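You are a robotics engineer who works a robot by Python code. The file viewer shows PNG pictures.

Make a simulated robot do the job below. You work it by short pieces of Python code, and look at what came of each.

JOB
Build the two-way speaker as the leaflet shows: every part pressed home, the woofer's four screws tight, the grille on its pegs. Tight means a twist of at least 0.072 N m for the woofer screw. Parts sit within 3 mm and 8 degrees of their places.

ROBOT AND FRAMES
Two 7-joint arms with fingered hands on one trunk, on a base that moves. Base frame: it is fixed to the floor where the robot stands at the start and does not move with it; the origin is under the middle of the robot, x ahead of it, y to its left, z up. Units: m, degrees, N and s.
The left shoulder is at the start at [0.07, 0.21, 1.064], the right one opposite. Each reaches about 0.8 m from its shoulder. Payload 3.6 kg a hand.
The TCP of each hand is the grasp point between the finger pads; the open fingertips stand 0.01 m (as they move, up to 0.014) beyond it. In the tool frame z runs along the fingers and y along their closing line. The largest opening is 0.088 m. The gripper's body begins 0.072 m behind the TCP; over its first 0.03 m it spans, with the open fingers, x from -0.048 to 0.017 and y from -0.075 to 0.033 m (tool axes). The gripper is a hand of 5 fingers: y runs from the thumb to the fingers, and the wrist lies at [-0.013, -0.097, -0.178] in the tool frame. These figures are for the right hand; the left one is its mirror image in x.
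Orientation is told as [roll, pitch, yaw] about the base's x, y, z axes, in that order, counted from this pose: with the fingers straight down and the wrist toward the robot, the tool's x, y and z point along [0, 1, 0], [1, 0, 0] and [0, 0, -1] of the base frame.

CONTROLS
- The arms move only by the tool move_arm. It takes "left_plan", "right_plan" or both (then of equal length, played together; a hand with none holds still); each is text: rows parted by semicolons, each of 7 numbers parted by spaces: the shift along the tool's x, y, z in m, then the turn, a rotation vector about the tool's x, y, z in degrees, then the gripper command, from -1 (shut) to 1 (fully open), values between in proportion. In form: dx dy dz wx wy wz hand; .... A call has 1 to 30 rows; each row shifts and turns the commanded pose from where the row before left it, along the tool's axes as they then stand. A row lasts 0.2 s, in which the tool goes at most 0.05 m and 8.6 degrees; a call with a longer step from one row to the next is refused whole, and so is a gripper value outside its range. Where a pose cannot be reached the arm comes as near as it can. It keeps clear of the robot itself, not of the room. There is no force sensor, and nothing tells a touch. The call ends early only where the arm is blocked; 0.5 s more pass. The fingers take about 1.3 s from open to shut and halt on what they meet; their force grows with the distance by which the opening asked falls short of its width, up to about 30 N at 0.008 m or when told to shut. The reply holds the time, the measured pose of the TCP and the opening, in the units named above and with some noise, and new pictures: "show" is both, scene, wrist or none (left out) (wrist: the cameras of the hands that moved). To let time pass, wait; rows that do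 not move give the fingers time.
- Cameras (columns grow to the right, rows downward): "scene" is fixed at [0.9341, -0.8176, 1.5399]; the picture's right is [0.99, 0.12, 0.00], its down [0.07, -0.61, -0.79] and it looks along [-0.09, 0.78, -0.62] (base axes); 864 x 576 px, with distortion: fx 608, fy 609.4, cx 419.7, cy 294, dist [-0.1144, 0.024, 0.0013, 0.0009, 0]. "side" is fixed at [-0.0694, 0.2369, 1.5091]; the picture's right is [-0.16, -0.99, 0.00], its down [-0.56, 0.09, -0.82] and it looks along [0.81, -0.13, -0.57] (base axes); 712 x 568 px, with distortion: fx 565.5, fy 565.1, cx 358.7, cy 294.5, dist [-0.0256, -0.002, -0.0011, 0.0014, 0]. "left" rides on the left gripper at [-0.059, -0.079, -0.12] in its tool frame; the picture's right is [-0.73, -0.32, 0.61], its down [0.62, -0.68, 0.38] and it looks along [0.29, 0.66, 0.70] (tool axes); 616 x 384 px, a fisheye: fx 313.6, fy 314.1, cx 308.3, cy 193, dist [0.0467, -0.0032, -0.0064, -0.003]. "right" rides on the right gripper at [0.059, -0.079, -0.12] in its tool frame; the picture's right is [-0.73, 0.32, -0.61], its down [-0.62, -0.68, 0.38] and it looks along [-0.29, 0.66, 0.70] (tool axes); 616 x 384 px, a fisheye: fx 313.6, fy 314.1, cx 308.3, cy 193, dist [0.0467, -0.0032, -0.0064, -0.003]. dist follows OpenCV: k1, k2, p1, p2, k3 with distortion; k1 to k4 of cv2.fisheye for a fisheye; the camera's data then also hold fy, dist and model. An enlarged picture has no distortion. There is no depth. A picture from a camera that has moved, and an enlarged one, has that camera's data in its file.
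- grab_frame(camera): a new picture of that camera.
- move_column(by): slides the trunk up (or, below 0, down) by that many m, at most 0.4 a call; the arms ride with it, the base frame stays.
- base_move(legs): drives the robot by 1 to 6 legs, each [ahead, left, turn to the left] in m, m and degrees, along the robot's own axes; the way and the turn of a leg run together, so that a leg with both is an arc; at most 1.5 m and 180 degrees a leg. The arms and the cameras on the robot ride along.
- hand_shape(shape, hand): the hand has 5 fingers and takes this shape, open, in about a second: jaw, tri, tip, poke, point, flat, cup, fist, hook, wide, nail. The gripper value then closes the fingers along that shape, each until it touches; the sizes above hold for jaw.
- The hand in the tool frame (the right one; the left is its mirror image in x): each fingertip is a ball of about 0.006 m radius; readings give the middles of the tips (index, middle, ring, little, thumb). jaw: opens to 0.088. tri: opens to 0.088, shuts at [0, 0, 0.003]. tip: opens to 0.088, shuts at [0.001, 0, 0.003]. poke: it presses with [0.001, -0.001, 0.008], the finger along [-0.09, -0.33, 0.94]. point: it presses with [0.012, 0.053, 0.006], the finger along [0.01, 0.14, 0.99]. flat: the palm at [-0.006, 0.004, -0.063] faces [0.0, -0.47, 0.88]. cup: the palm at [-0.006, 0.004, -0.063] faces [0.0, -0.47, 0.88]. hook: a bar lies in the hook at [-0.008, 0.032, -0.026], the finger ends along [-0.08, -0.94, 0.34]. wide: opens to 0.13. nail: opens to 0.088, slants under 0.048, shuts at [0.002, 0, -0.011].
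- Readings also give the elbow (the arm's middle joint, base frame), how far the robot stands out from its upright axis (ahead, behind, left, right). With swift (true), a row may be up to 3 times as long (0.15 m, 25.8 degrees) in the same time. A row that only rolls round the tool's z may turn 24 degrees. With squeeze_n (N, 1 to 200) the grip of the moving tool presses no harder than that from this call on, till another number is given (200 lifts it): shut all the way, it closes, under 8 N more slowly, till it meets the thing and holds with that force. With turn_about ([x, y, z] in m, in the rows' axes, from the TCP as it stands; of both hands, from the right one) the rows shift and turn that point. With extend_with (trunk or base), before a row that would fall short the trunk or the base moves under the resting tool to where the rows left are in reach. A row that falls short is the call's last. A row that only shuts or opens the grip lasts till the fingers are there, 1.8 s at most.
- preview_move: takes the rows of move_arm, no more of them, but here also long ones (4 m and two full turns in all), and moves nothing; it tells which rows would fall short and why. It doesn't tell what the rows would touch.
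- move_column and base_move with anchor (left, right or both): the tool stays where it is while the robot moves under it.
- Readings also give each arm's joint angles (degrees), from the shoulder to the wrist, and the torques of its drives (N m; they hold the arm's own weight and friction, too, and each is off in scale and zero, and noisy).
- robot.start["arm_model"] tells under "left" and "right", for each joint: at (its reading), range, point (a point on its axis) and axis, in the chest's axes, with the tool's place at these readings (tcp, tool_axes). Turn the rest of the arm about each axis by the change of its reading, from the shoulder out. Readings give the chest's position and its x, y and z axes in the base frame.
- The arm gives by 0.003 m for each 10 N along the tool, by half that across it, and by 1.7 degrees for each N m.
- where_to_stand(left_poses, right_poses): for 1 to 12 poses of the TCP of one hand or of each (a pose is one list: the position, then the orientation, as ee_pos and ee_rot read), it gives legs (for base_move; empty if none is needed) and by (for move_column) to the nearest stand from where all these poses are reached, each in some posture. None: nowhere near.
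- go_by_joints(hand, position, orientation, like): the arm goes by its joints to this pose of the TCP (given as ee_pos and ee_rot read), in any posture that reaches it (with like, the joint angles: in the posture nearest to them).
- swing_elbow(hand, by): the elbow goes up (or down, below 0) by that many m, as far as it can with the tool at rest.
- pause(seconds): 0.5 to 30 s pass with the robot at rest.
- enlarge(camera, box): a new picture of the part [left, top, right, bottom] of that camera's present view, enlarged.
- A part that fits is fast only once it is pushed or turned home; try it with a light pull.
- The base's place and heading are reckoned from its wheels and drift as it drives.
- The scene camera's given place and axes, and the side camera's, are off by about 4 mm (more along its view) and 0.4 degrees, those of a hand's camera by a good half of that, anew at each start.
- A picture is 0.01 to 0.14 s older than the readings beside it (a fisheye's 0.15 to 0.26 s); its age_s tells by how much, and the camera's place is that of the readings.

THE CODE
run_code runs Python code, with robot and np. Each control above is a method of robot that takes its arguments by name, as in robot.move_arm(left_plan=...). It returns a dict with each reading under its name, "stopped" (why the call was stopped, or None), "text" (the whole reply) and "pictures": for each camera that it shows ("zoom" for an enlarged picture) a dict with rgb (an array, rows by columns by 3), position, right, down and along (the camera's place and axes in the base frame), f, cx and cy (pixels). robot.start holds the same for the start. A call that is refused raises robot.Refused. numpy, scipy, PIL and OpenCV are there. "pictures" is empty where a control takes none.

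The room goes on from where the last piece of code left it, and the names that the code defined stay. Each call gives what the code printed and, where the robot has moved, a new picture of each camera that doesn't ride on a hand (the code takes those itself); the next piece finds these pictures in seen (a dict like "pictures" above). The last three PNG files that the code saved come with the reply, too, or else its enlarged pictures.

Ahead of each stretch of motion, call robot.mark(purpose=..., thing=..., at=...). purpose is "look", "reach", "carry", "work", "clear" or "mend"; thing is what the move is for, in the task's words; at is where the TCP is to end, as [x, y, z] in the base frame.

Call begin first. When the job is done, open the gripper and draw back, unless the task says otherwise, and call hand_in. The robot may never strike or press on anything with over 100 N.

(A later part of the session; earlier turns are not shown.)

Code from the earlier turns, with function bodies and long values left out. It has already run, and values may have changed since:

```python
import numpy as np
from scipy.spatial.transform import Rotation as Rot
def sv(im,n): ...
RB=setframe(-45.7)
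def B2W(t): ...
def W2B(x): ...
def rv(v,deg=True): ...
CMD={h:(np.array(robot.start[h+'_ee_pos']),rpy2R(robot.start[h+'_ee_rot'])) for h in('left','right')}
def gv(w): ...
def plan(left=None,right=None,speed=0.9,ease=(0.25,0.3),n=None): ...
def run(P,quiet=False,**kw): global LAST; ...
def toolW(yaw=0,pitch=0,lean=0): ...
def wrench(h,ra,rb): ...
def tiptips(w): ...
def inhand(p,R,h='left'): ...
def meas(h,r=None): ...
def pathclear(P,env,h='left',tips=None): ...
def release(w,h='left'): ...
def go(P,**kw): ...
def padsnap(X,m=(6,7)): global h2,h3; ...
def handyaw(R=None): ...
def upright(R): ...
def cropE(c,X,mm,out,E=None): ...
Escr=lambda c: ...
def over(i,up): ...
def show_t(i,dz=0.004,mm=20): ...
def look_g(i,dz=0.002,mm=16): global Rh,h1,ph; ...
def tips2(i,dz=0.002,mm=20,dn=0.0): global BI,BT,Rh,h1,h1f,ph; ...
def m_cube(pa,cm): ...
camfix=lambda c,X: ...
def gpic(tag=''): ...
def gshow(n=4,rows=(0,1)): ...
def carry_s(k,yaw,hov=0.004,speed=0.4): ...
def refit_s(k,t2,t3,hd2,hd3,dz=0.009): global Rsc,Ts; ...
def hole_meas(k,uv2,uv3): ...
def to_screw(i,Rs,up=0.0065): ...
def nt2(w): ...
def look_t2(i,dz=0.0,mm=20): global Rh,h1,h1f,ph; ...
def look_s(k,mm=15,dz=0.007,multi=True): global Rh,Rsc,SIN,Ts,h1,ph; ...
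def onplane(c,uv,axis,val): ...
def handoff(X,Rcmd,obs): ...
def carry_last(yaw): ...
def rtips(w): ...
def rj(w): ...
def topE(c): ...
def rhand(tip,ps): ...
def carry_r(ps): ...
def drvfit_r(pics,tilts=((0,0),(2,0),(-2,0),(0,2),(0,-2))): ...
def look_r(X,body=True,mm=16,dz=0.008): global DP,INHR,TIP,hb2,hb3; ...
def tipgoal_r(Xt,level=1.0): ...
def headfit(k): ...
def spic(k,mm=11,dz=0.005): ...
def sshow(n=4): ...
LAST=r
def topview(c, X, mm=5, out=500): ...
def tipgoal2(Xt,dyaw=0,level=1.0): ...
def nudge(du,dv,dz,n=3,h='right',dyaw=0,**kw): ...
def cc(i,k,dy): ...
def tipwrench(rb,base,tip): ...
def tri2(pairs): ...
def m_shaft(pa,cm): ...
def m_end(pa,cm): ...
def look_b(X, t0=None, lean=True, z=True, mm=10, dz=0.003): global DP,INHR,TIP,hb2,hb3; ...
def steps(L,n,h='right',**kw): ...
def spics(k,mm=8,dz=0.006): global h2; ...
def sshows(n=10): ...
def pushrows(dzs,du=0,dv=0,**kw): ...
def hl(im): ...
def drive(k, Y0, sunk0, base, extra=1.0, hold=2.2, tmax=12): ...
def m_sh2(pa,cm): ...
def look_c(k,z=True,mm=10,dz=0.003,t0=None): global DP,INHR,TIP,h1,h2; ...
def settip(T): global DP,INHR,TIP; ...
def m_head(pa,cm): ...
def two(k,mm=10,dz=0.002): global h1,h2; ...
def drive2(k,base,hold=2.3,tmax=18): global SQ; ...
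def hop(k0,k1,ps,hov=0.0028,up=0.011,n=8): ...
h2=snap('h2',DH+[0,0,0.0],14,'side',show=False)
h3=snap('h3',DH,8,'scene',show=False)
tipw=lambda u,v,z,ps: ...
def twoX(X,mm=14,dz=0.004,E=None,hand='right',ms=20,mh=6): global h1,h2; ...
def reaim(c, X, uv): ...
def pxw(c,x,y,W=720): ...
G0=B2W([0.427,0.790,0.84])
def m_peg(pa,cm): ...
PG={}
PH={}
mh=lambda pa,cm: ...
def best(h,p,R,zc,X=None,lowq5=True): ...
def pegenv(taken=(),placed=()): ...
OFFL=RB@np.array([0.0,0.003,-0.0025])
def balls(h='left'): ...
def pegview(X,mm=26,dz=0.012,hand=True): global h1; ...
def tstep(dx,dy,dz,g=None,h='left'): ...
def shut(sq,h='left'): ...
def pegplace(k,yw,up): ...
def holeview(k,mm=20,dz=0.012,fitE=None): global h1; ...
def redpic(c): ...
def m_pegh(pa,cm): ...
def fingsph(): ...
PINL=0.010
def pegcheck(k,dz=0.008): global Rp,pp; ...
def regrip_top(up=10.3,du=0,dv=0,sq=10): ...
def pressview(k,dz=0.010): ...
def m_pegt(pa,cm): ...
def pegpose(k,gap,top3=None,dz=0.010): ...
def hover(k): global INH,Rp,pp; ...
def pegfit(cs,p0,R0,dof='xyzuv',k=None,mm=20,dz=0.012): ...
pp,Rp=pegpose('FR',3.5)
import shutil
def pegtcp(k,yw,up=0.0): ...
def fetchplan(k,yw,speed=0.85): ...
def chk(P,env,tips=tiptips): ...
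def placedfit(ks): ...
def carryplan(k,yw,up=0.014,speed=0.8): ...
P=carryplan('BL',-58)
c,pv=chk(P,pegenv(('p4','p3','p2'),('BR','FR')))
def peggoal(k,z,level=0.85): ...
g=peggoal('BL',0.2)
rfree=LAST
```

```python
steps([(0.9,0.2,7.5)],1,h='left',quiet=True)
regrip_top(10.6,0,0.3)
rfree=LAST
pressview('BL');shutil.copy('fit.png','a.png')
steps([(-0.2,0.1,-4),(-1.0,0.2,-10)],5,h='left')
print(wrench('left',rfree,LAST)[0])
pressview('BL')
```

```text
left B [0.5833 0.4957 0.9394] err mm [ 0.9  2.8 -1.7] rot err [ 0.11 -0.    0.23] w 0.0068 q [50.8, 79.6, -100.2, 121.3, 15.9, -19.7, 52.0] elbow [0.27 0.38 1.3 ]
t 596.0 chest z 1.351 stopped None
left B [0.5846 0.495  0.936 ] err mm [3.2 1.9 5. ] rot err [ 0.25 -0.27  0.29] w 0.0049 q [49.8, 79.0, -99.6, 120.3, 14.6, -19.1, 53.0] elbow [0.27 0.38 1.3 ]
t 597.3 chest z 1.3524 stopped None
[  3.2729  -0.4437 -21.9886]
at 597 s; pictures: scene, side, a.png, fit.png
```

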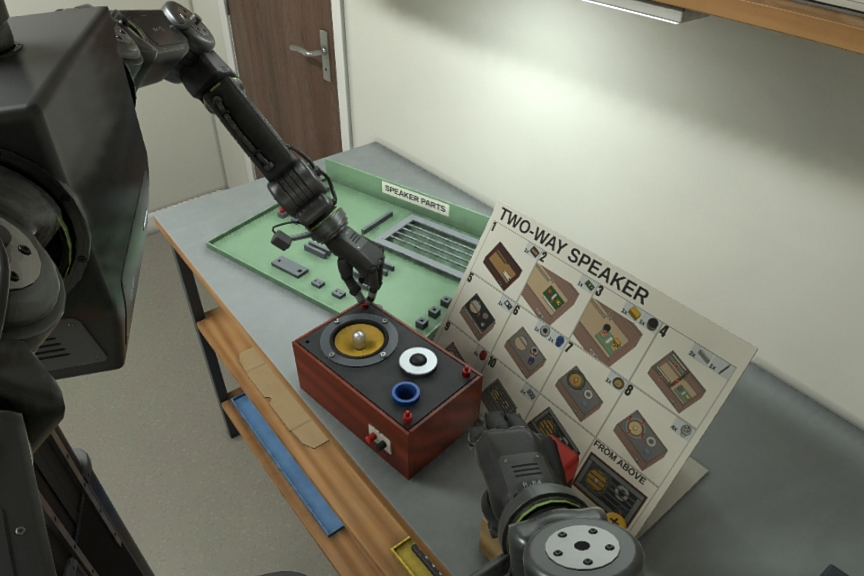

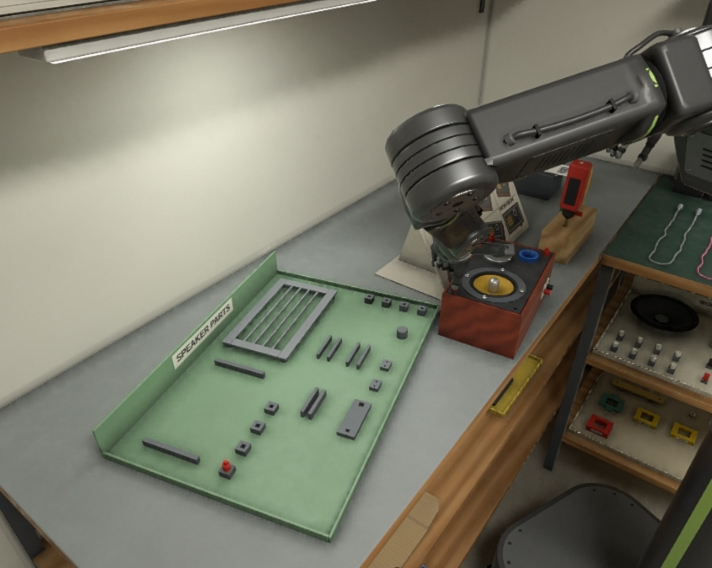

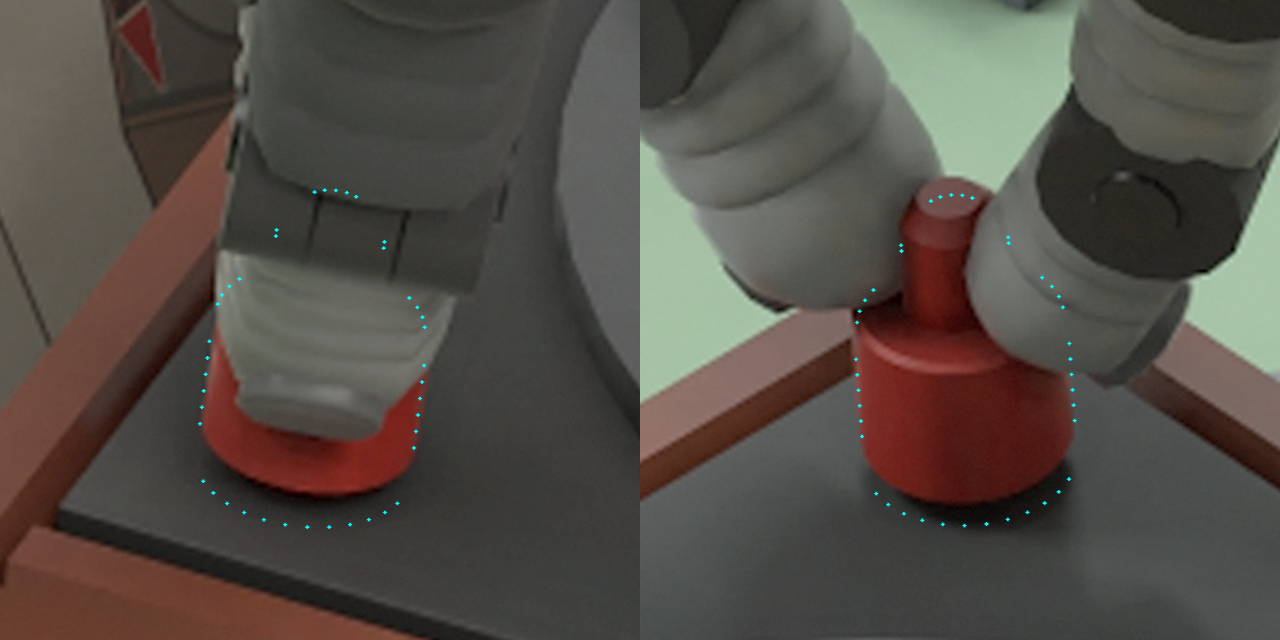

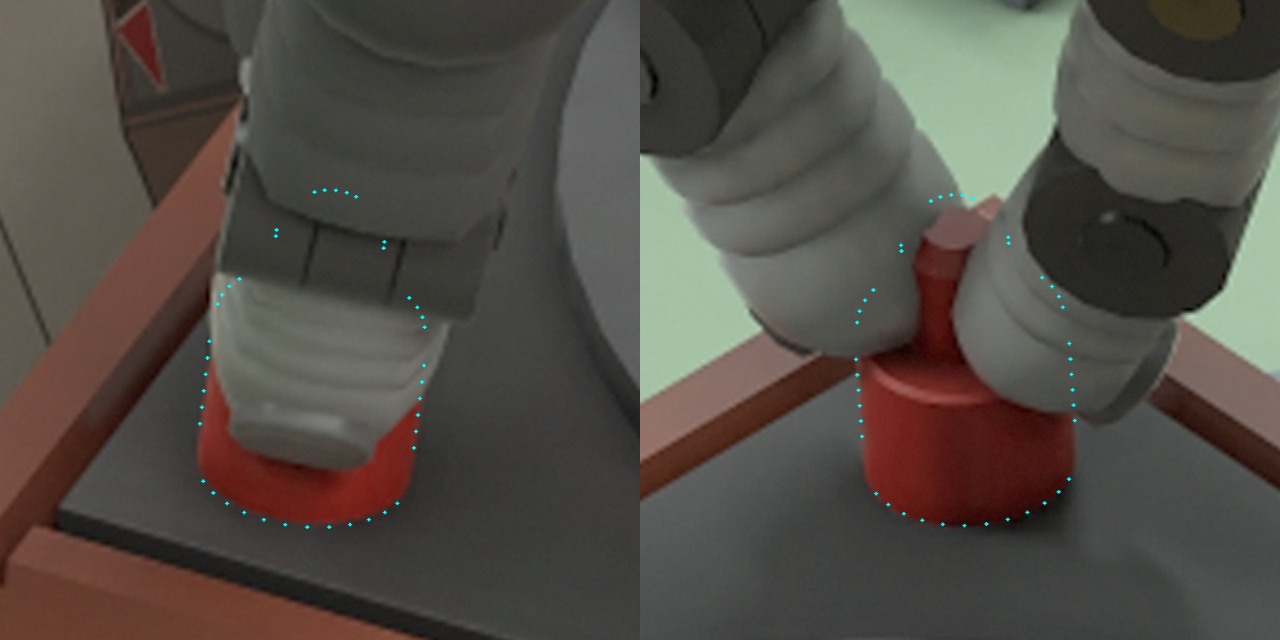

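```python
steps([(0.9,0.0,9.3)],2,h='left')
print(wrench('left',rfree,LAST)[0])
pressview('BL');shutil.copy('fit.png','a.png')
robot.mark(purpose='clear',thing='third peg',at=[float(x) for x in CMD['left'][0]+[0,0,0.02]])
run({'left':release(0.022,'left')},quiet=True)
P=fetchplan('p1',60)
e_=pegenv(('p4','p3','p2'),('BR','FR'));c,pv=chk(P,e_)
if c>0 and pv.startswith('every'):
    robot.mark(purpose='reach',thing='fourth peg',at=[float(x) for x in P['left'][-1][0]+OFFL])
    go(P)
    placedfit(('BL',))
    pegview(PG['p1'],26,0.008)
    print(np.round((np.array(balls())-PG['p1'])@CMD['left'][1]*1000,1))
```

```text
left B [0.5838 0.4958 0.937 ] err mm [ 1.5  2.7 -3.3] rot err [-0.    0.04  0.27] w 0.0047 q [50.5, 79.4, -99.9, 121.0, 16.0, -19.6, 51.9] elbow [0.27 0.38 1.3 ]
t 598.1 chest z 1.351 stopped None
[-0.5494 -2.4242  0.1591]
n23 [47, 70, -128, 44, 65, -13, 114] err0.2 q6[-32,-13] dq12 q4max127 [0.29 0.39 1.25] every row is in reach ((4.0, 'index', 'p1'), 21)
left B [0.0907 0.5936 0.8448] err mm [-0.4  3.6 -1.8] rot err [ 0.34 -0.14 -0.01] w 0.0239 q [44.1, 69.5, -124.0, 42.9, 64.6, -13.0, 112.9] elbow [0.29 0.39 1.25]
t 604.8 chest z 1.3553 stopped None
BL collar - hole [-0.12  0.02  0.06]
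[[ -0.5 -18.2  -7.2]
 [ -0.3  20.3  -7.3]]
at 605 s; pictures: scene, side, a.png, b.png, fit.png
```

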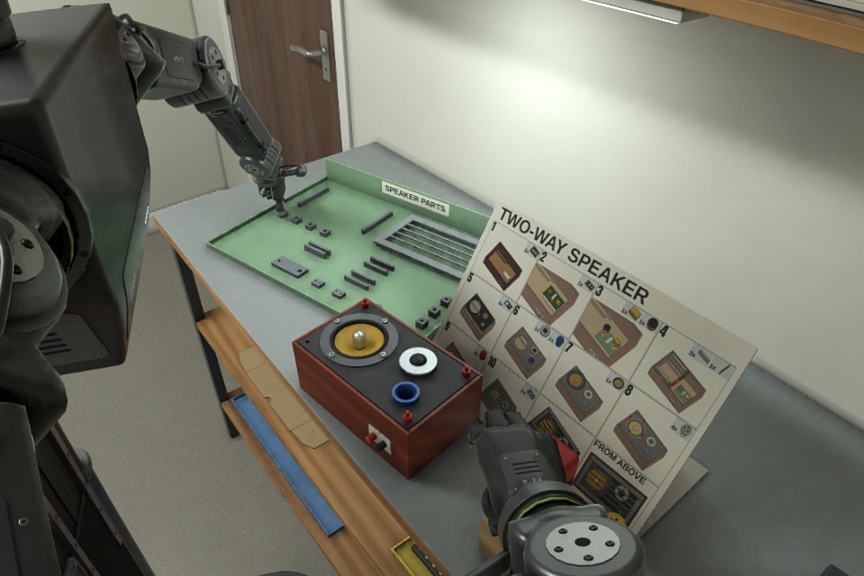

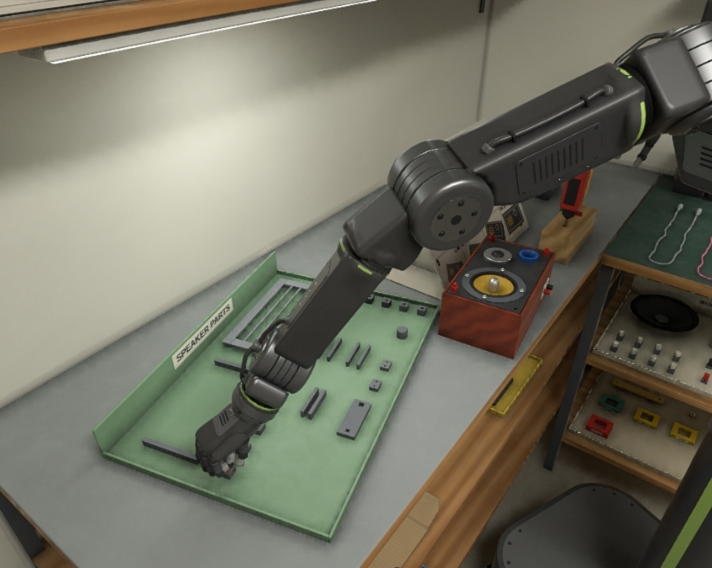

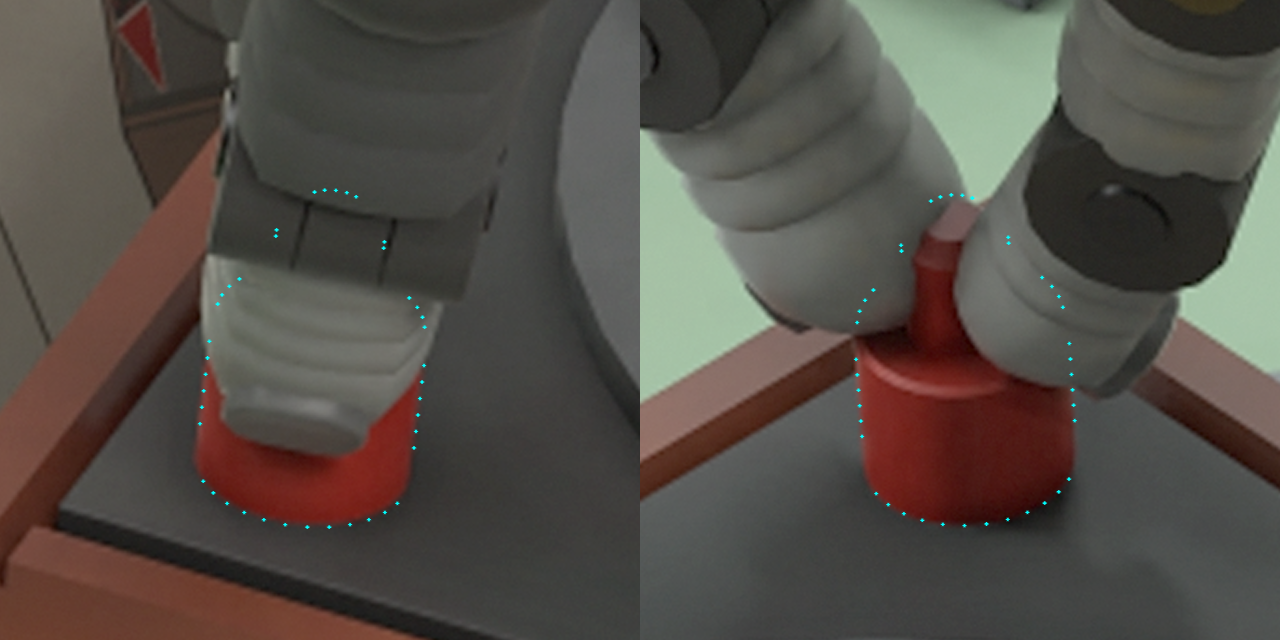

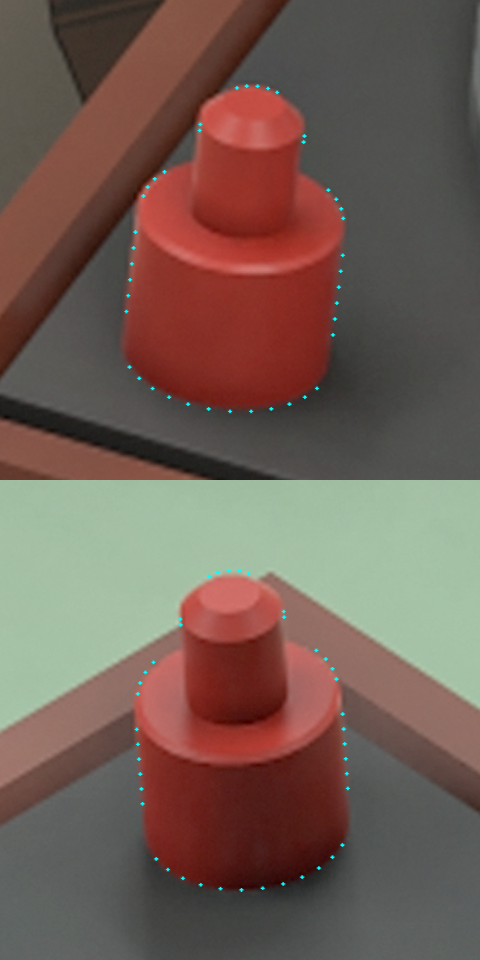

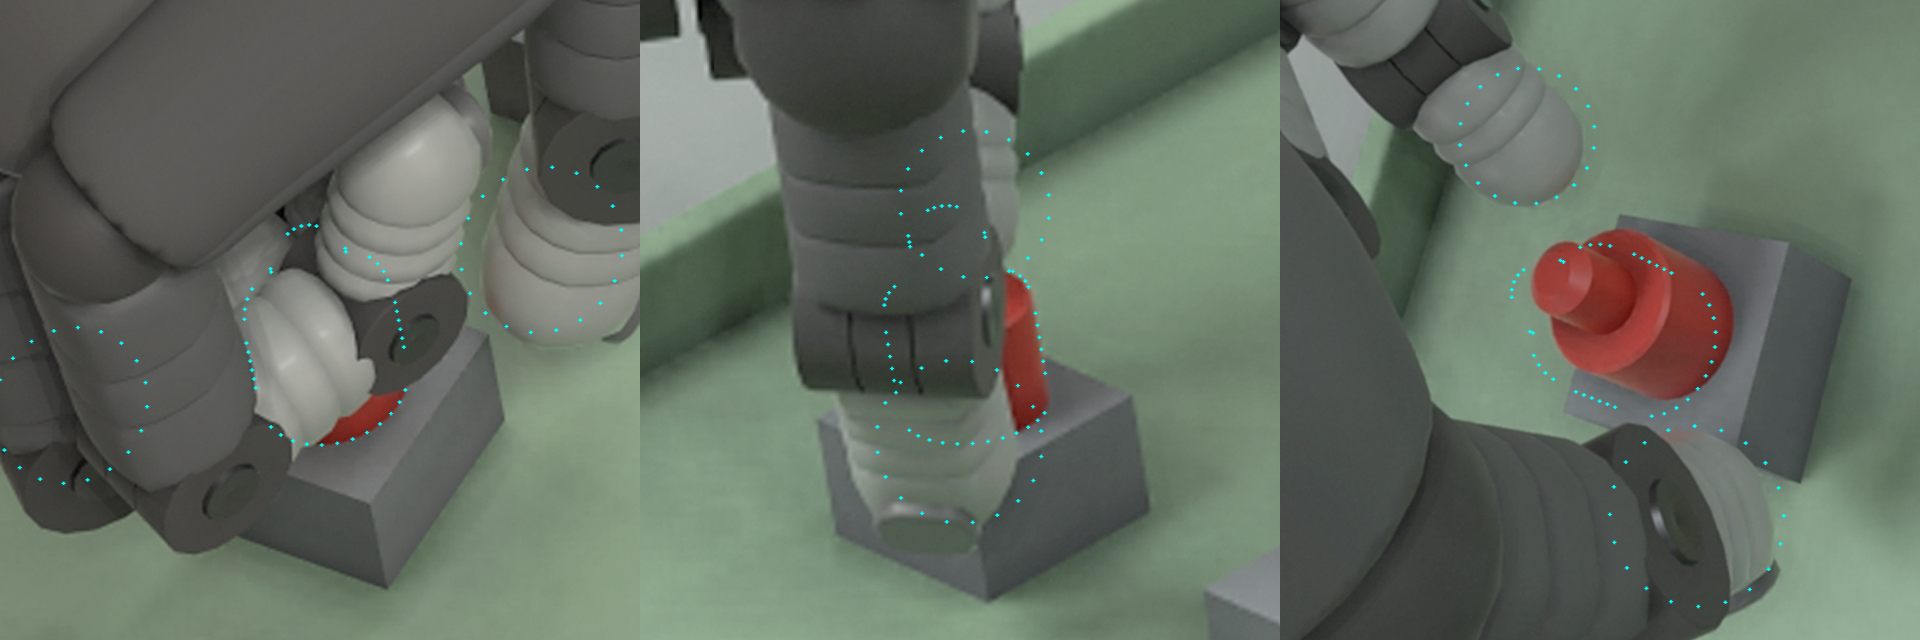

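```python
run({'left':[tstep(-1.0,-0.4,-0.4,gv(0.022)),tstep(-1.9,-0.8,-0.8,gv(0.019))]},quiet=True);shut(12)
pegview(PG['p1'],22,0.008)
print(np.round((np.array(balls())-PG['p1'])@CMD['left'][1]*1000,1))
INH=inhand(PG['p1'],RB,'left');print(np.round(INH[0]*1000,1))
INH=(np.array([0.0007,0.0006,INH[0][2]]),INH[1])
for yw in(-70,-78):
    P=carryplan('FL',yw);c,pv=chk(P,pegenv(('p4','p3','p2','p1'),('BR','FR','BL')))
```

```text
left B [0.0929 0.5928 0.8454] err mm [ 0.1  1.6 -2.1] rot err [ 0.25 -0.08 -0.03] w 0.0092 q [44.4, 69.7, -123.7, 43.5, 63.4, -13.6, 113.7] elbow [0.29 0.39 1.25]
t 608.1 chest z 1.3553 stopped None
[[  0.4 -11.1  -9.6]
 [ -2.5   7.7  -7.9]]
[ 0.7  0.9 10.9]
n28 [42, 80, -103, 137, 2, -31, 51] err0.2 q6[-34,-15] dq10 q4max140 [0.26 0.37 1.29] every row is in reach ((4.9, 'index', 'holdp1'), 0)
n29 [34, 80, -93, 135, 16, -26, 31] err0.2 q6[-32,-15] dq11 q4max138 [0.26 0.36 1.29] every row is in reach ((4.9, 'index', 'holdp1'), 0)
at 608 s; pictures: scene, side, fit.png
```

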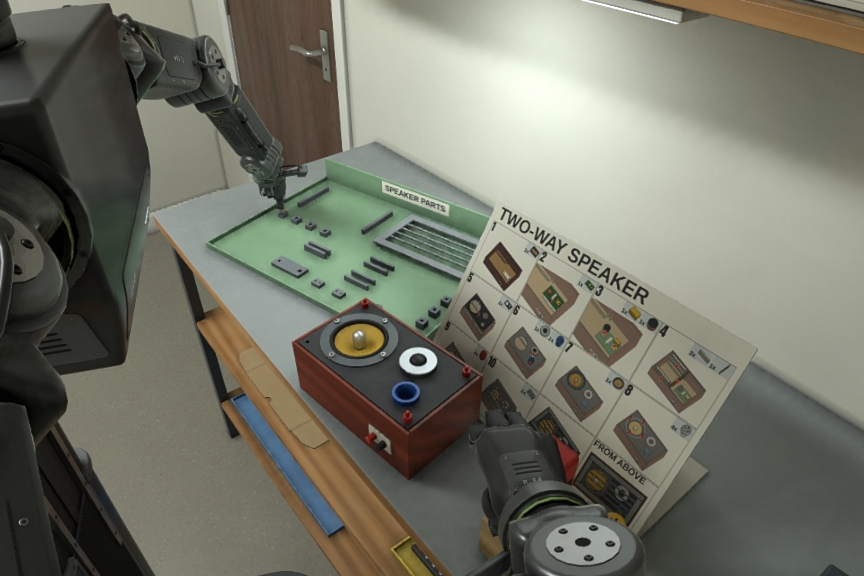

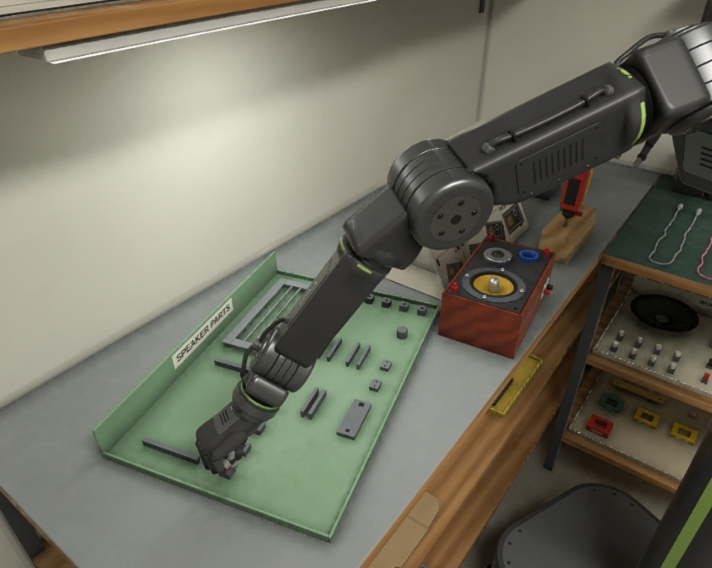

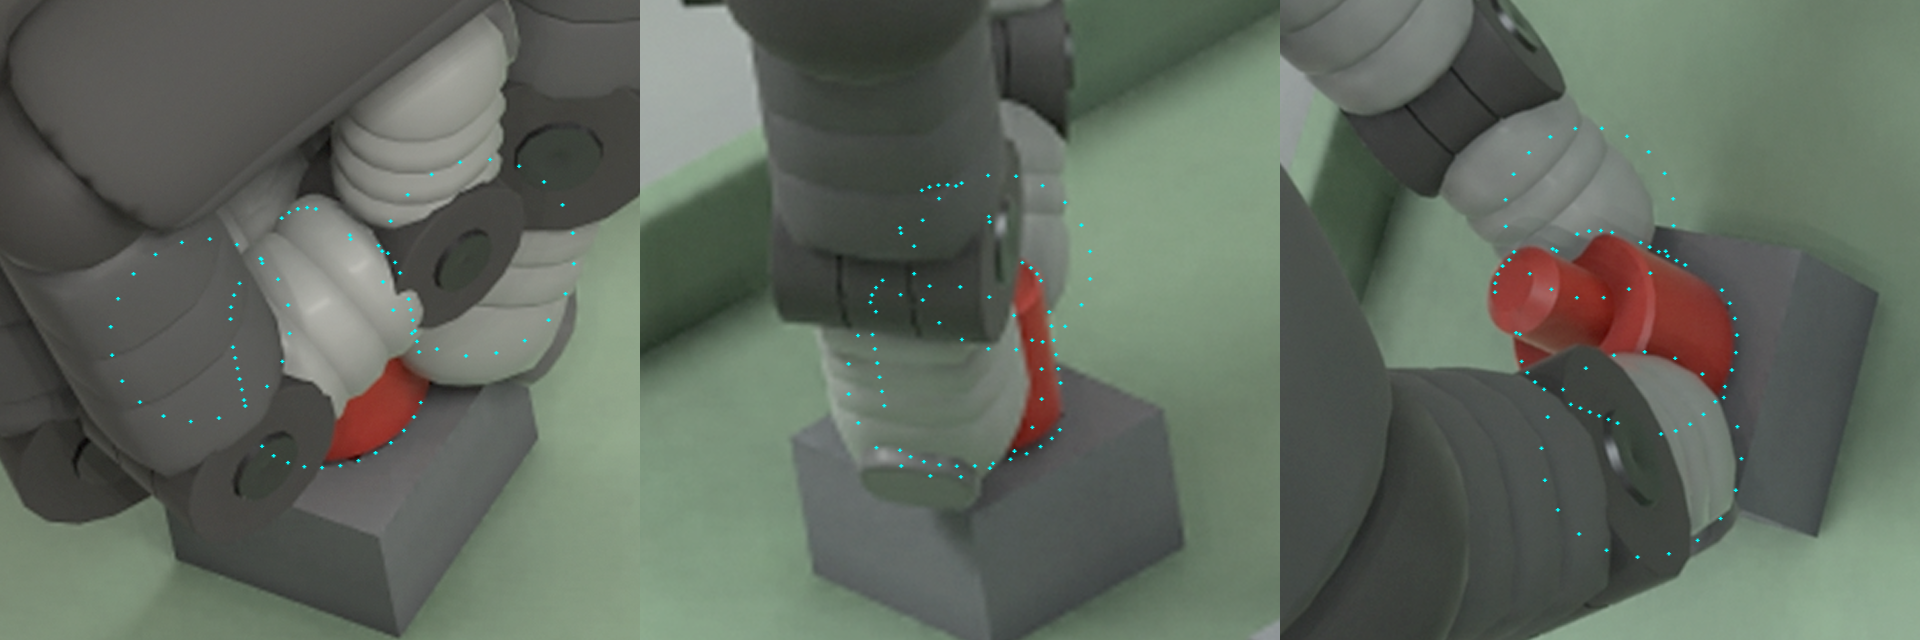

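```python
robot.mark(purpose='carry',thing='fourth peg',at=[float(x) for x in P['left'][-1][0]+OFFL])
go(P);hover('FL')
```

```text
left B [0.5985 0.3805 0.9441] err mm [ 0.8  3.2 -2.6] rot err [0.01 0.21 0.43] w 0.0075 q [28.5, 80.4, -86.3, 134.9, 17.5, -26.2, 29.6] elbow [0.26 0.36 1.28]
t 615.2 chest z 1.3538 stopped None
pin end - hole [ 0.33 -0.59  3.85] collar [ 0.69 -0.56 13.85] lean [2.  0.2]
in hand [-0.1  0.4 11. ]
at 615 s; pictures: scene, side, fit.png
```

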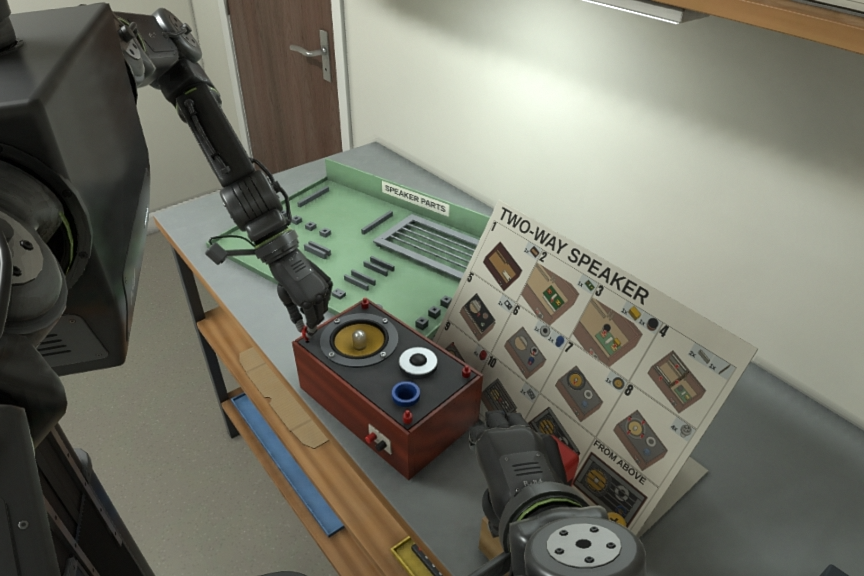

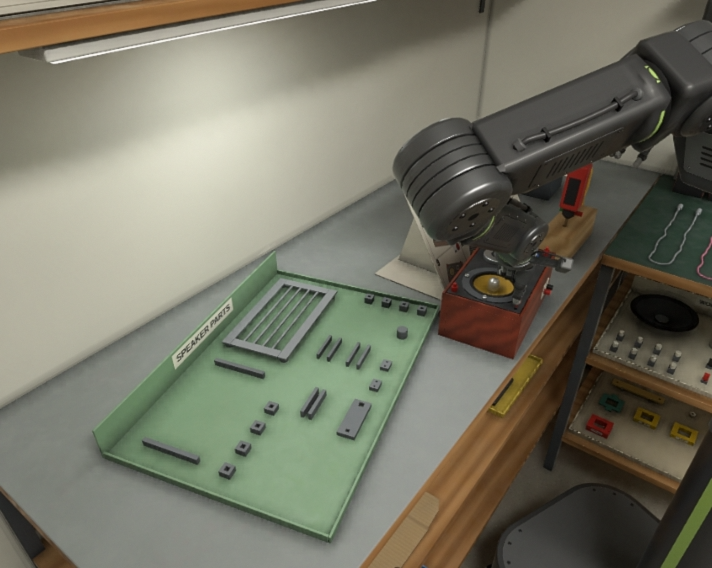

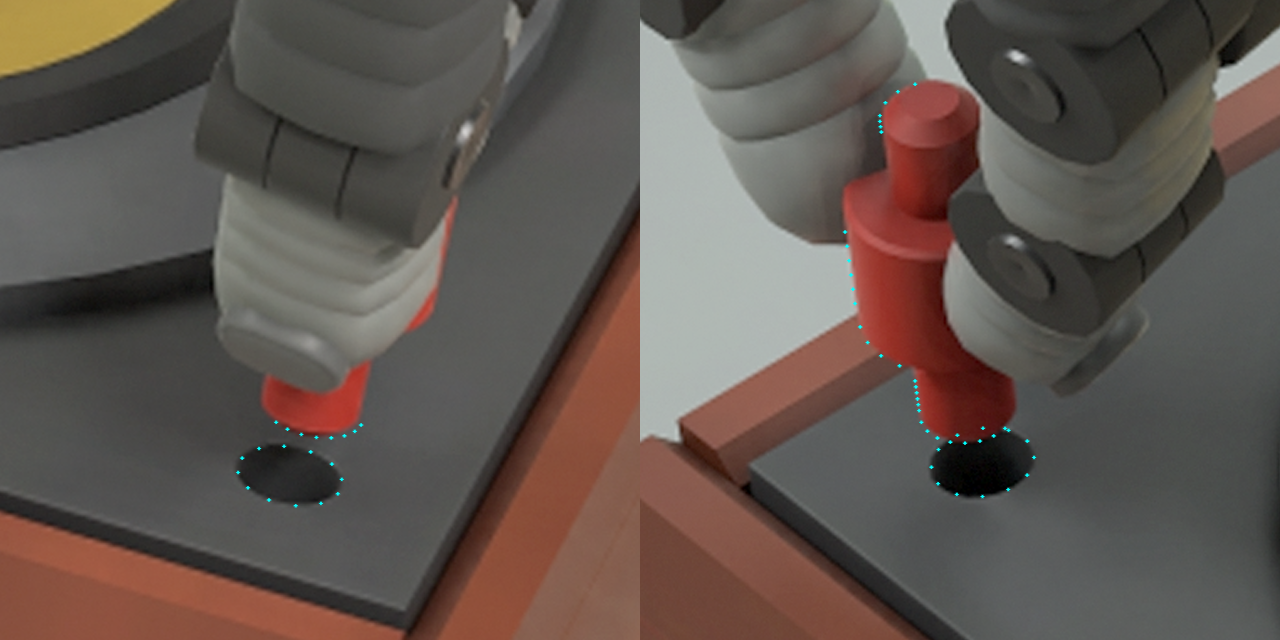

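```python
rfree=LAST
robot.mark(purpose='work',thing='fourth peg',at=[float(x) for x in PH['FL']+[0,0,0.011]])
steps([(-0.5,0.5,-3.0),(-0.5,0.5,-9.5)],5,h='left')
print(wrench('left',rfree,LAST)[0])
pegcheck('FL')
```

```text
left B [0.5979 0.3812 0.9362] err mm [ 0.7  3.4 -1. ] rot err [0.12 0.15 0.43] w 0.0075 q [27.6, 79.3, -86.2, 133.2, 16.2, -25.5, 30.1] elbow [0.26 0.36 1.28]
t 616.5 chest z 1.3539 stopped None
[ 2.9653  0.7815 -5.9319]
collar - hole [0.44 0.02 6.3 ] lean [3.  1.1] slip [ 0.4 -0.1  0.4]
at 617 s; pictures: scene, side, fit.png
```

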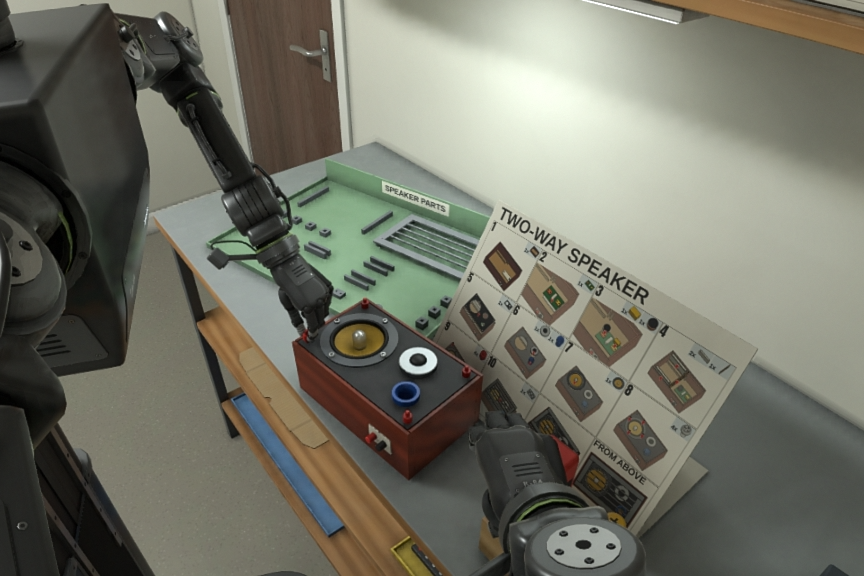

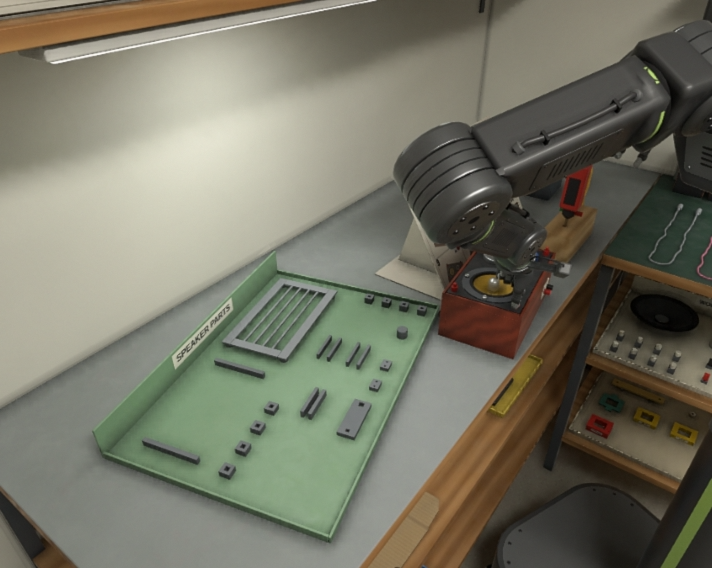

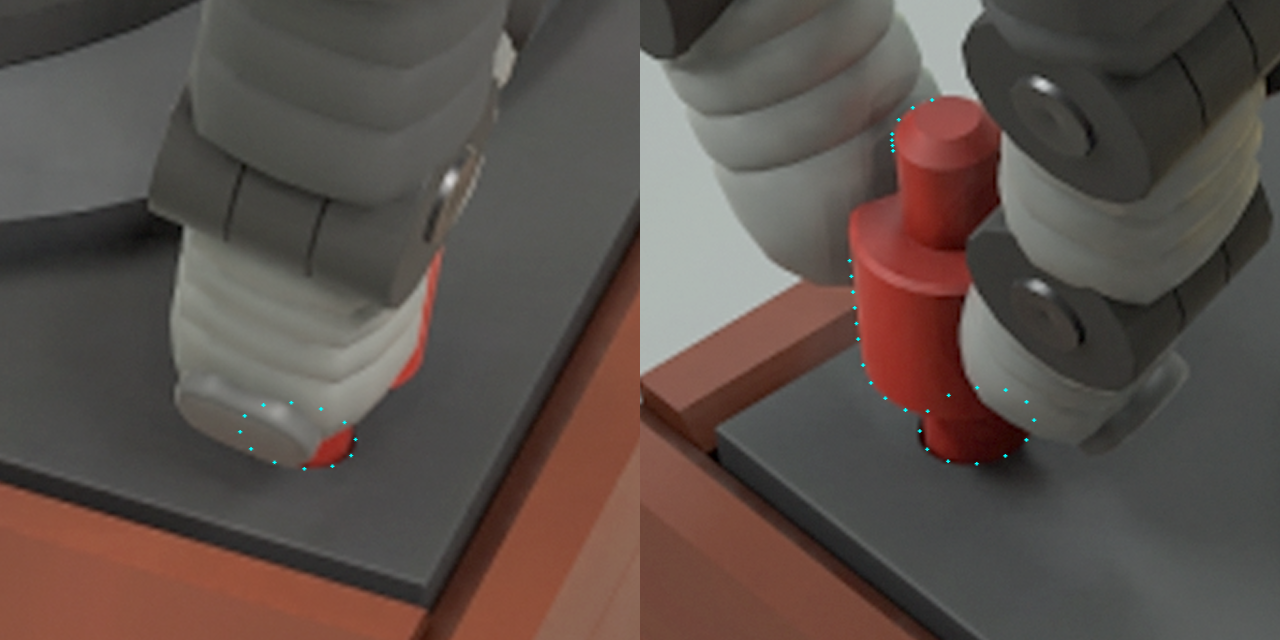

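```python
steps([(-1.0,-0.1,-2.0),(-1.5,-0.1,-7),(-1.9,-0.1,-13.0)],7,h='left')
print(wrench('left',rfree,LAST)[0],np.round((np.array(balls())-PH['FL'])@CMD['left'][1]*1000,1))
pressview('FL')
```

```text
left B [0.5997 0.3801 0.93  ] err mm [4.4 2.4 5.8] rot err [ 0.24 -0.38  0.25] w 0.0082 q [26.6, 78.6, -86.0, 131.7, 14.7, -24.1, 31.0] elbow [0.26 0.36 1.27]
t 618.1 chest z 1.3544 stopped None
[ -1.783   -3.7428 -23.2843] [[-0.9 -8.7 -8.6]
 [-2.6  9.2 -7.6]]
at 618 s; pictures: scene, side, fit.png
```

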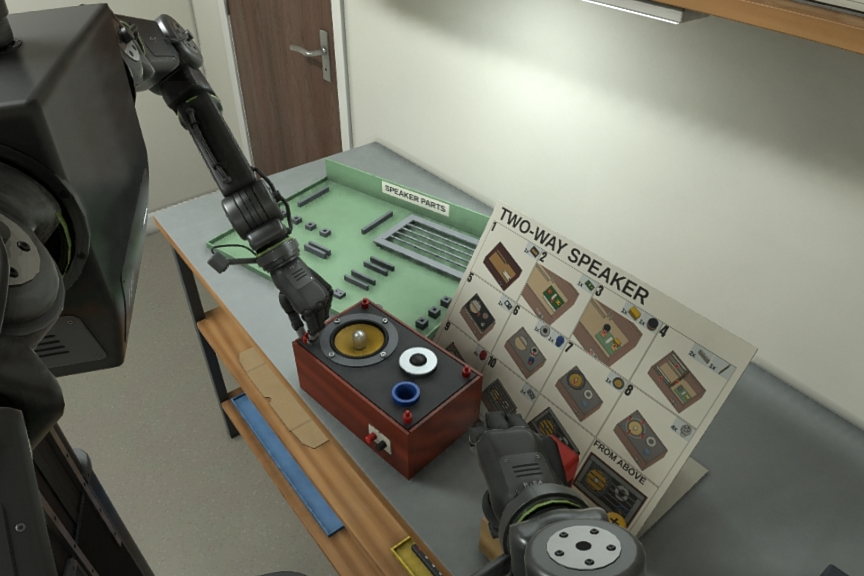

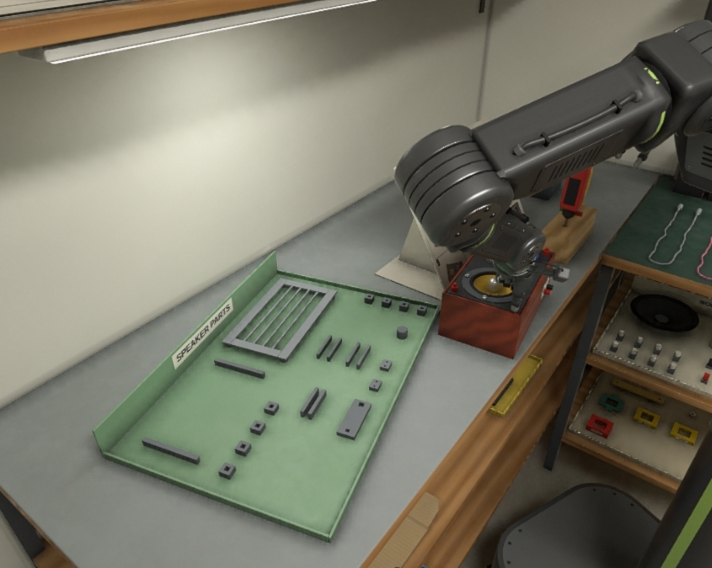

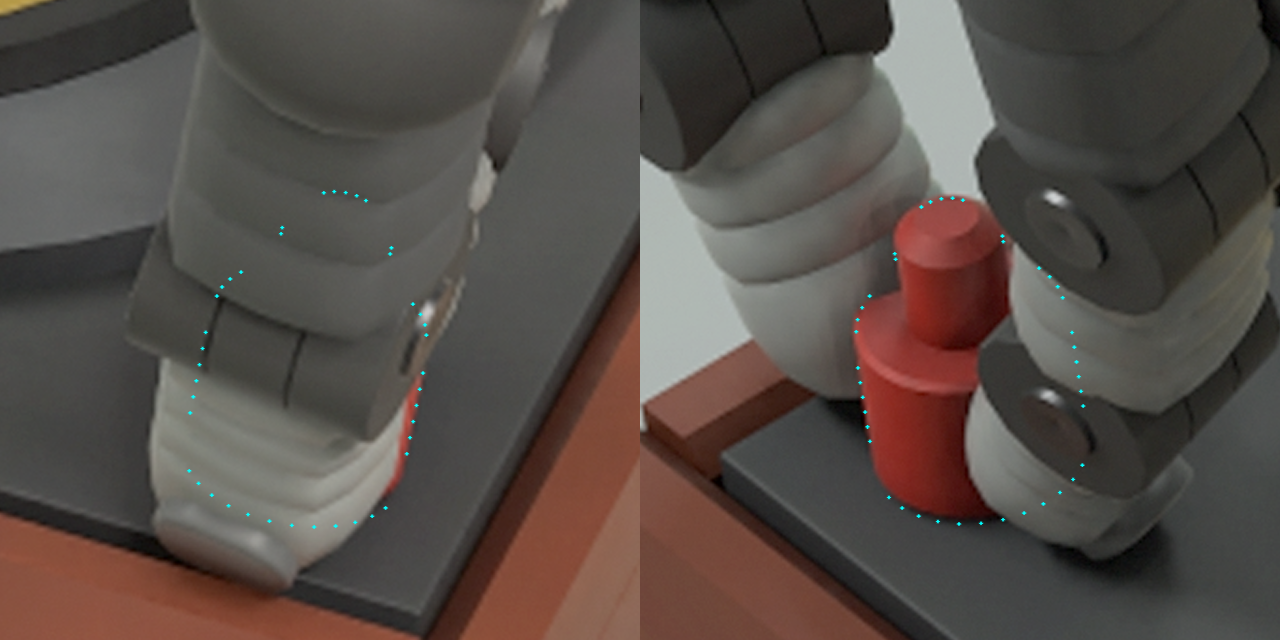

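```python
steps([(2.0,0.0,10.0)],2,h='left')
print(wrench('left',rfree,LAST)[0])
robot.mark(purpose='clear',thing='fourth peg',at=[float(x) for x in CMD['left'][0]+[0,0,0.02]])
run({'left':release(0.024,'left')},quiet=True)
pressview('FL')
padsnap(G0,(5,6));g2,g3=h2,h3
sv(cropE(g2,G0,140,1400,None)[150:1250],'a.png');M2=g2['_M'].copy()
sv(cropE(g3,G0,140,1400,None)[300:1100],'b.png');M3=g3['_M'].copy()
```

```text
left B [0.5983 0.3808 0.9307] err mm [ 1.   3.1 -3.5] rot err [0.1  0.14 0.42] w 0.0079 q [26.9, 78.8, -86.0, 132.5, 15.5, -25.2, 30.5] elbow [0.26 0.36 1.27]
t 618.9 chest z 1.3545 stopped None
[ 1.8876 -4.8771 -1.6741]
at 621 s; pictures: scene, side, fit.png, a.png, b.png
```

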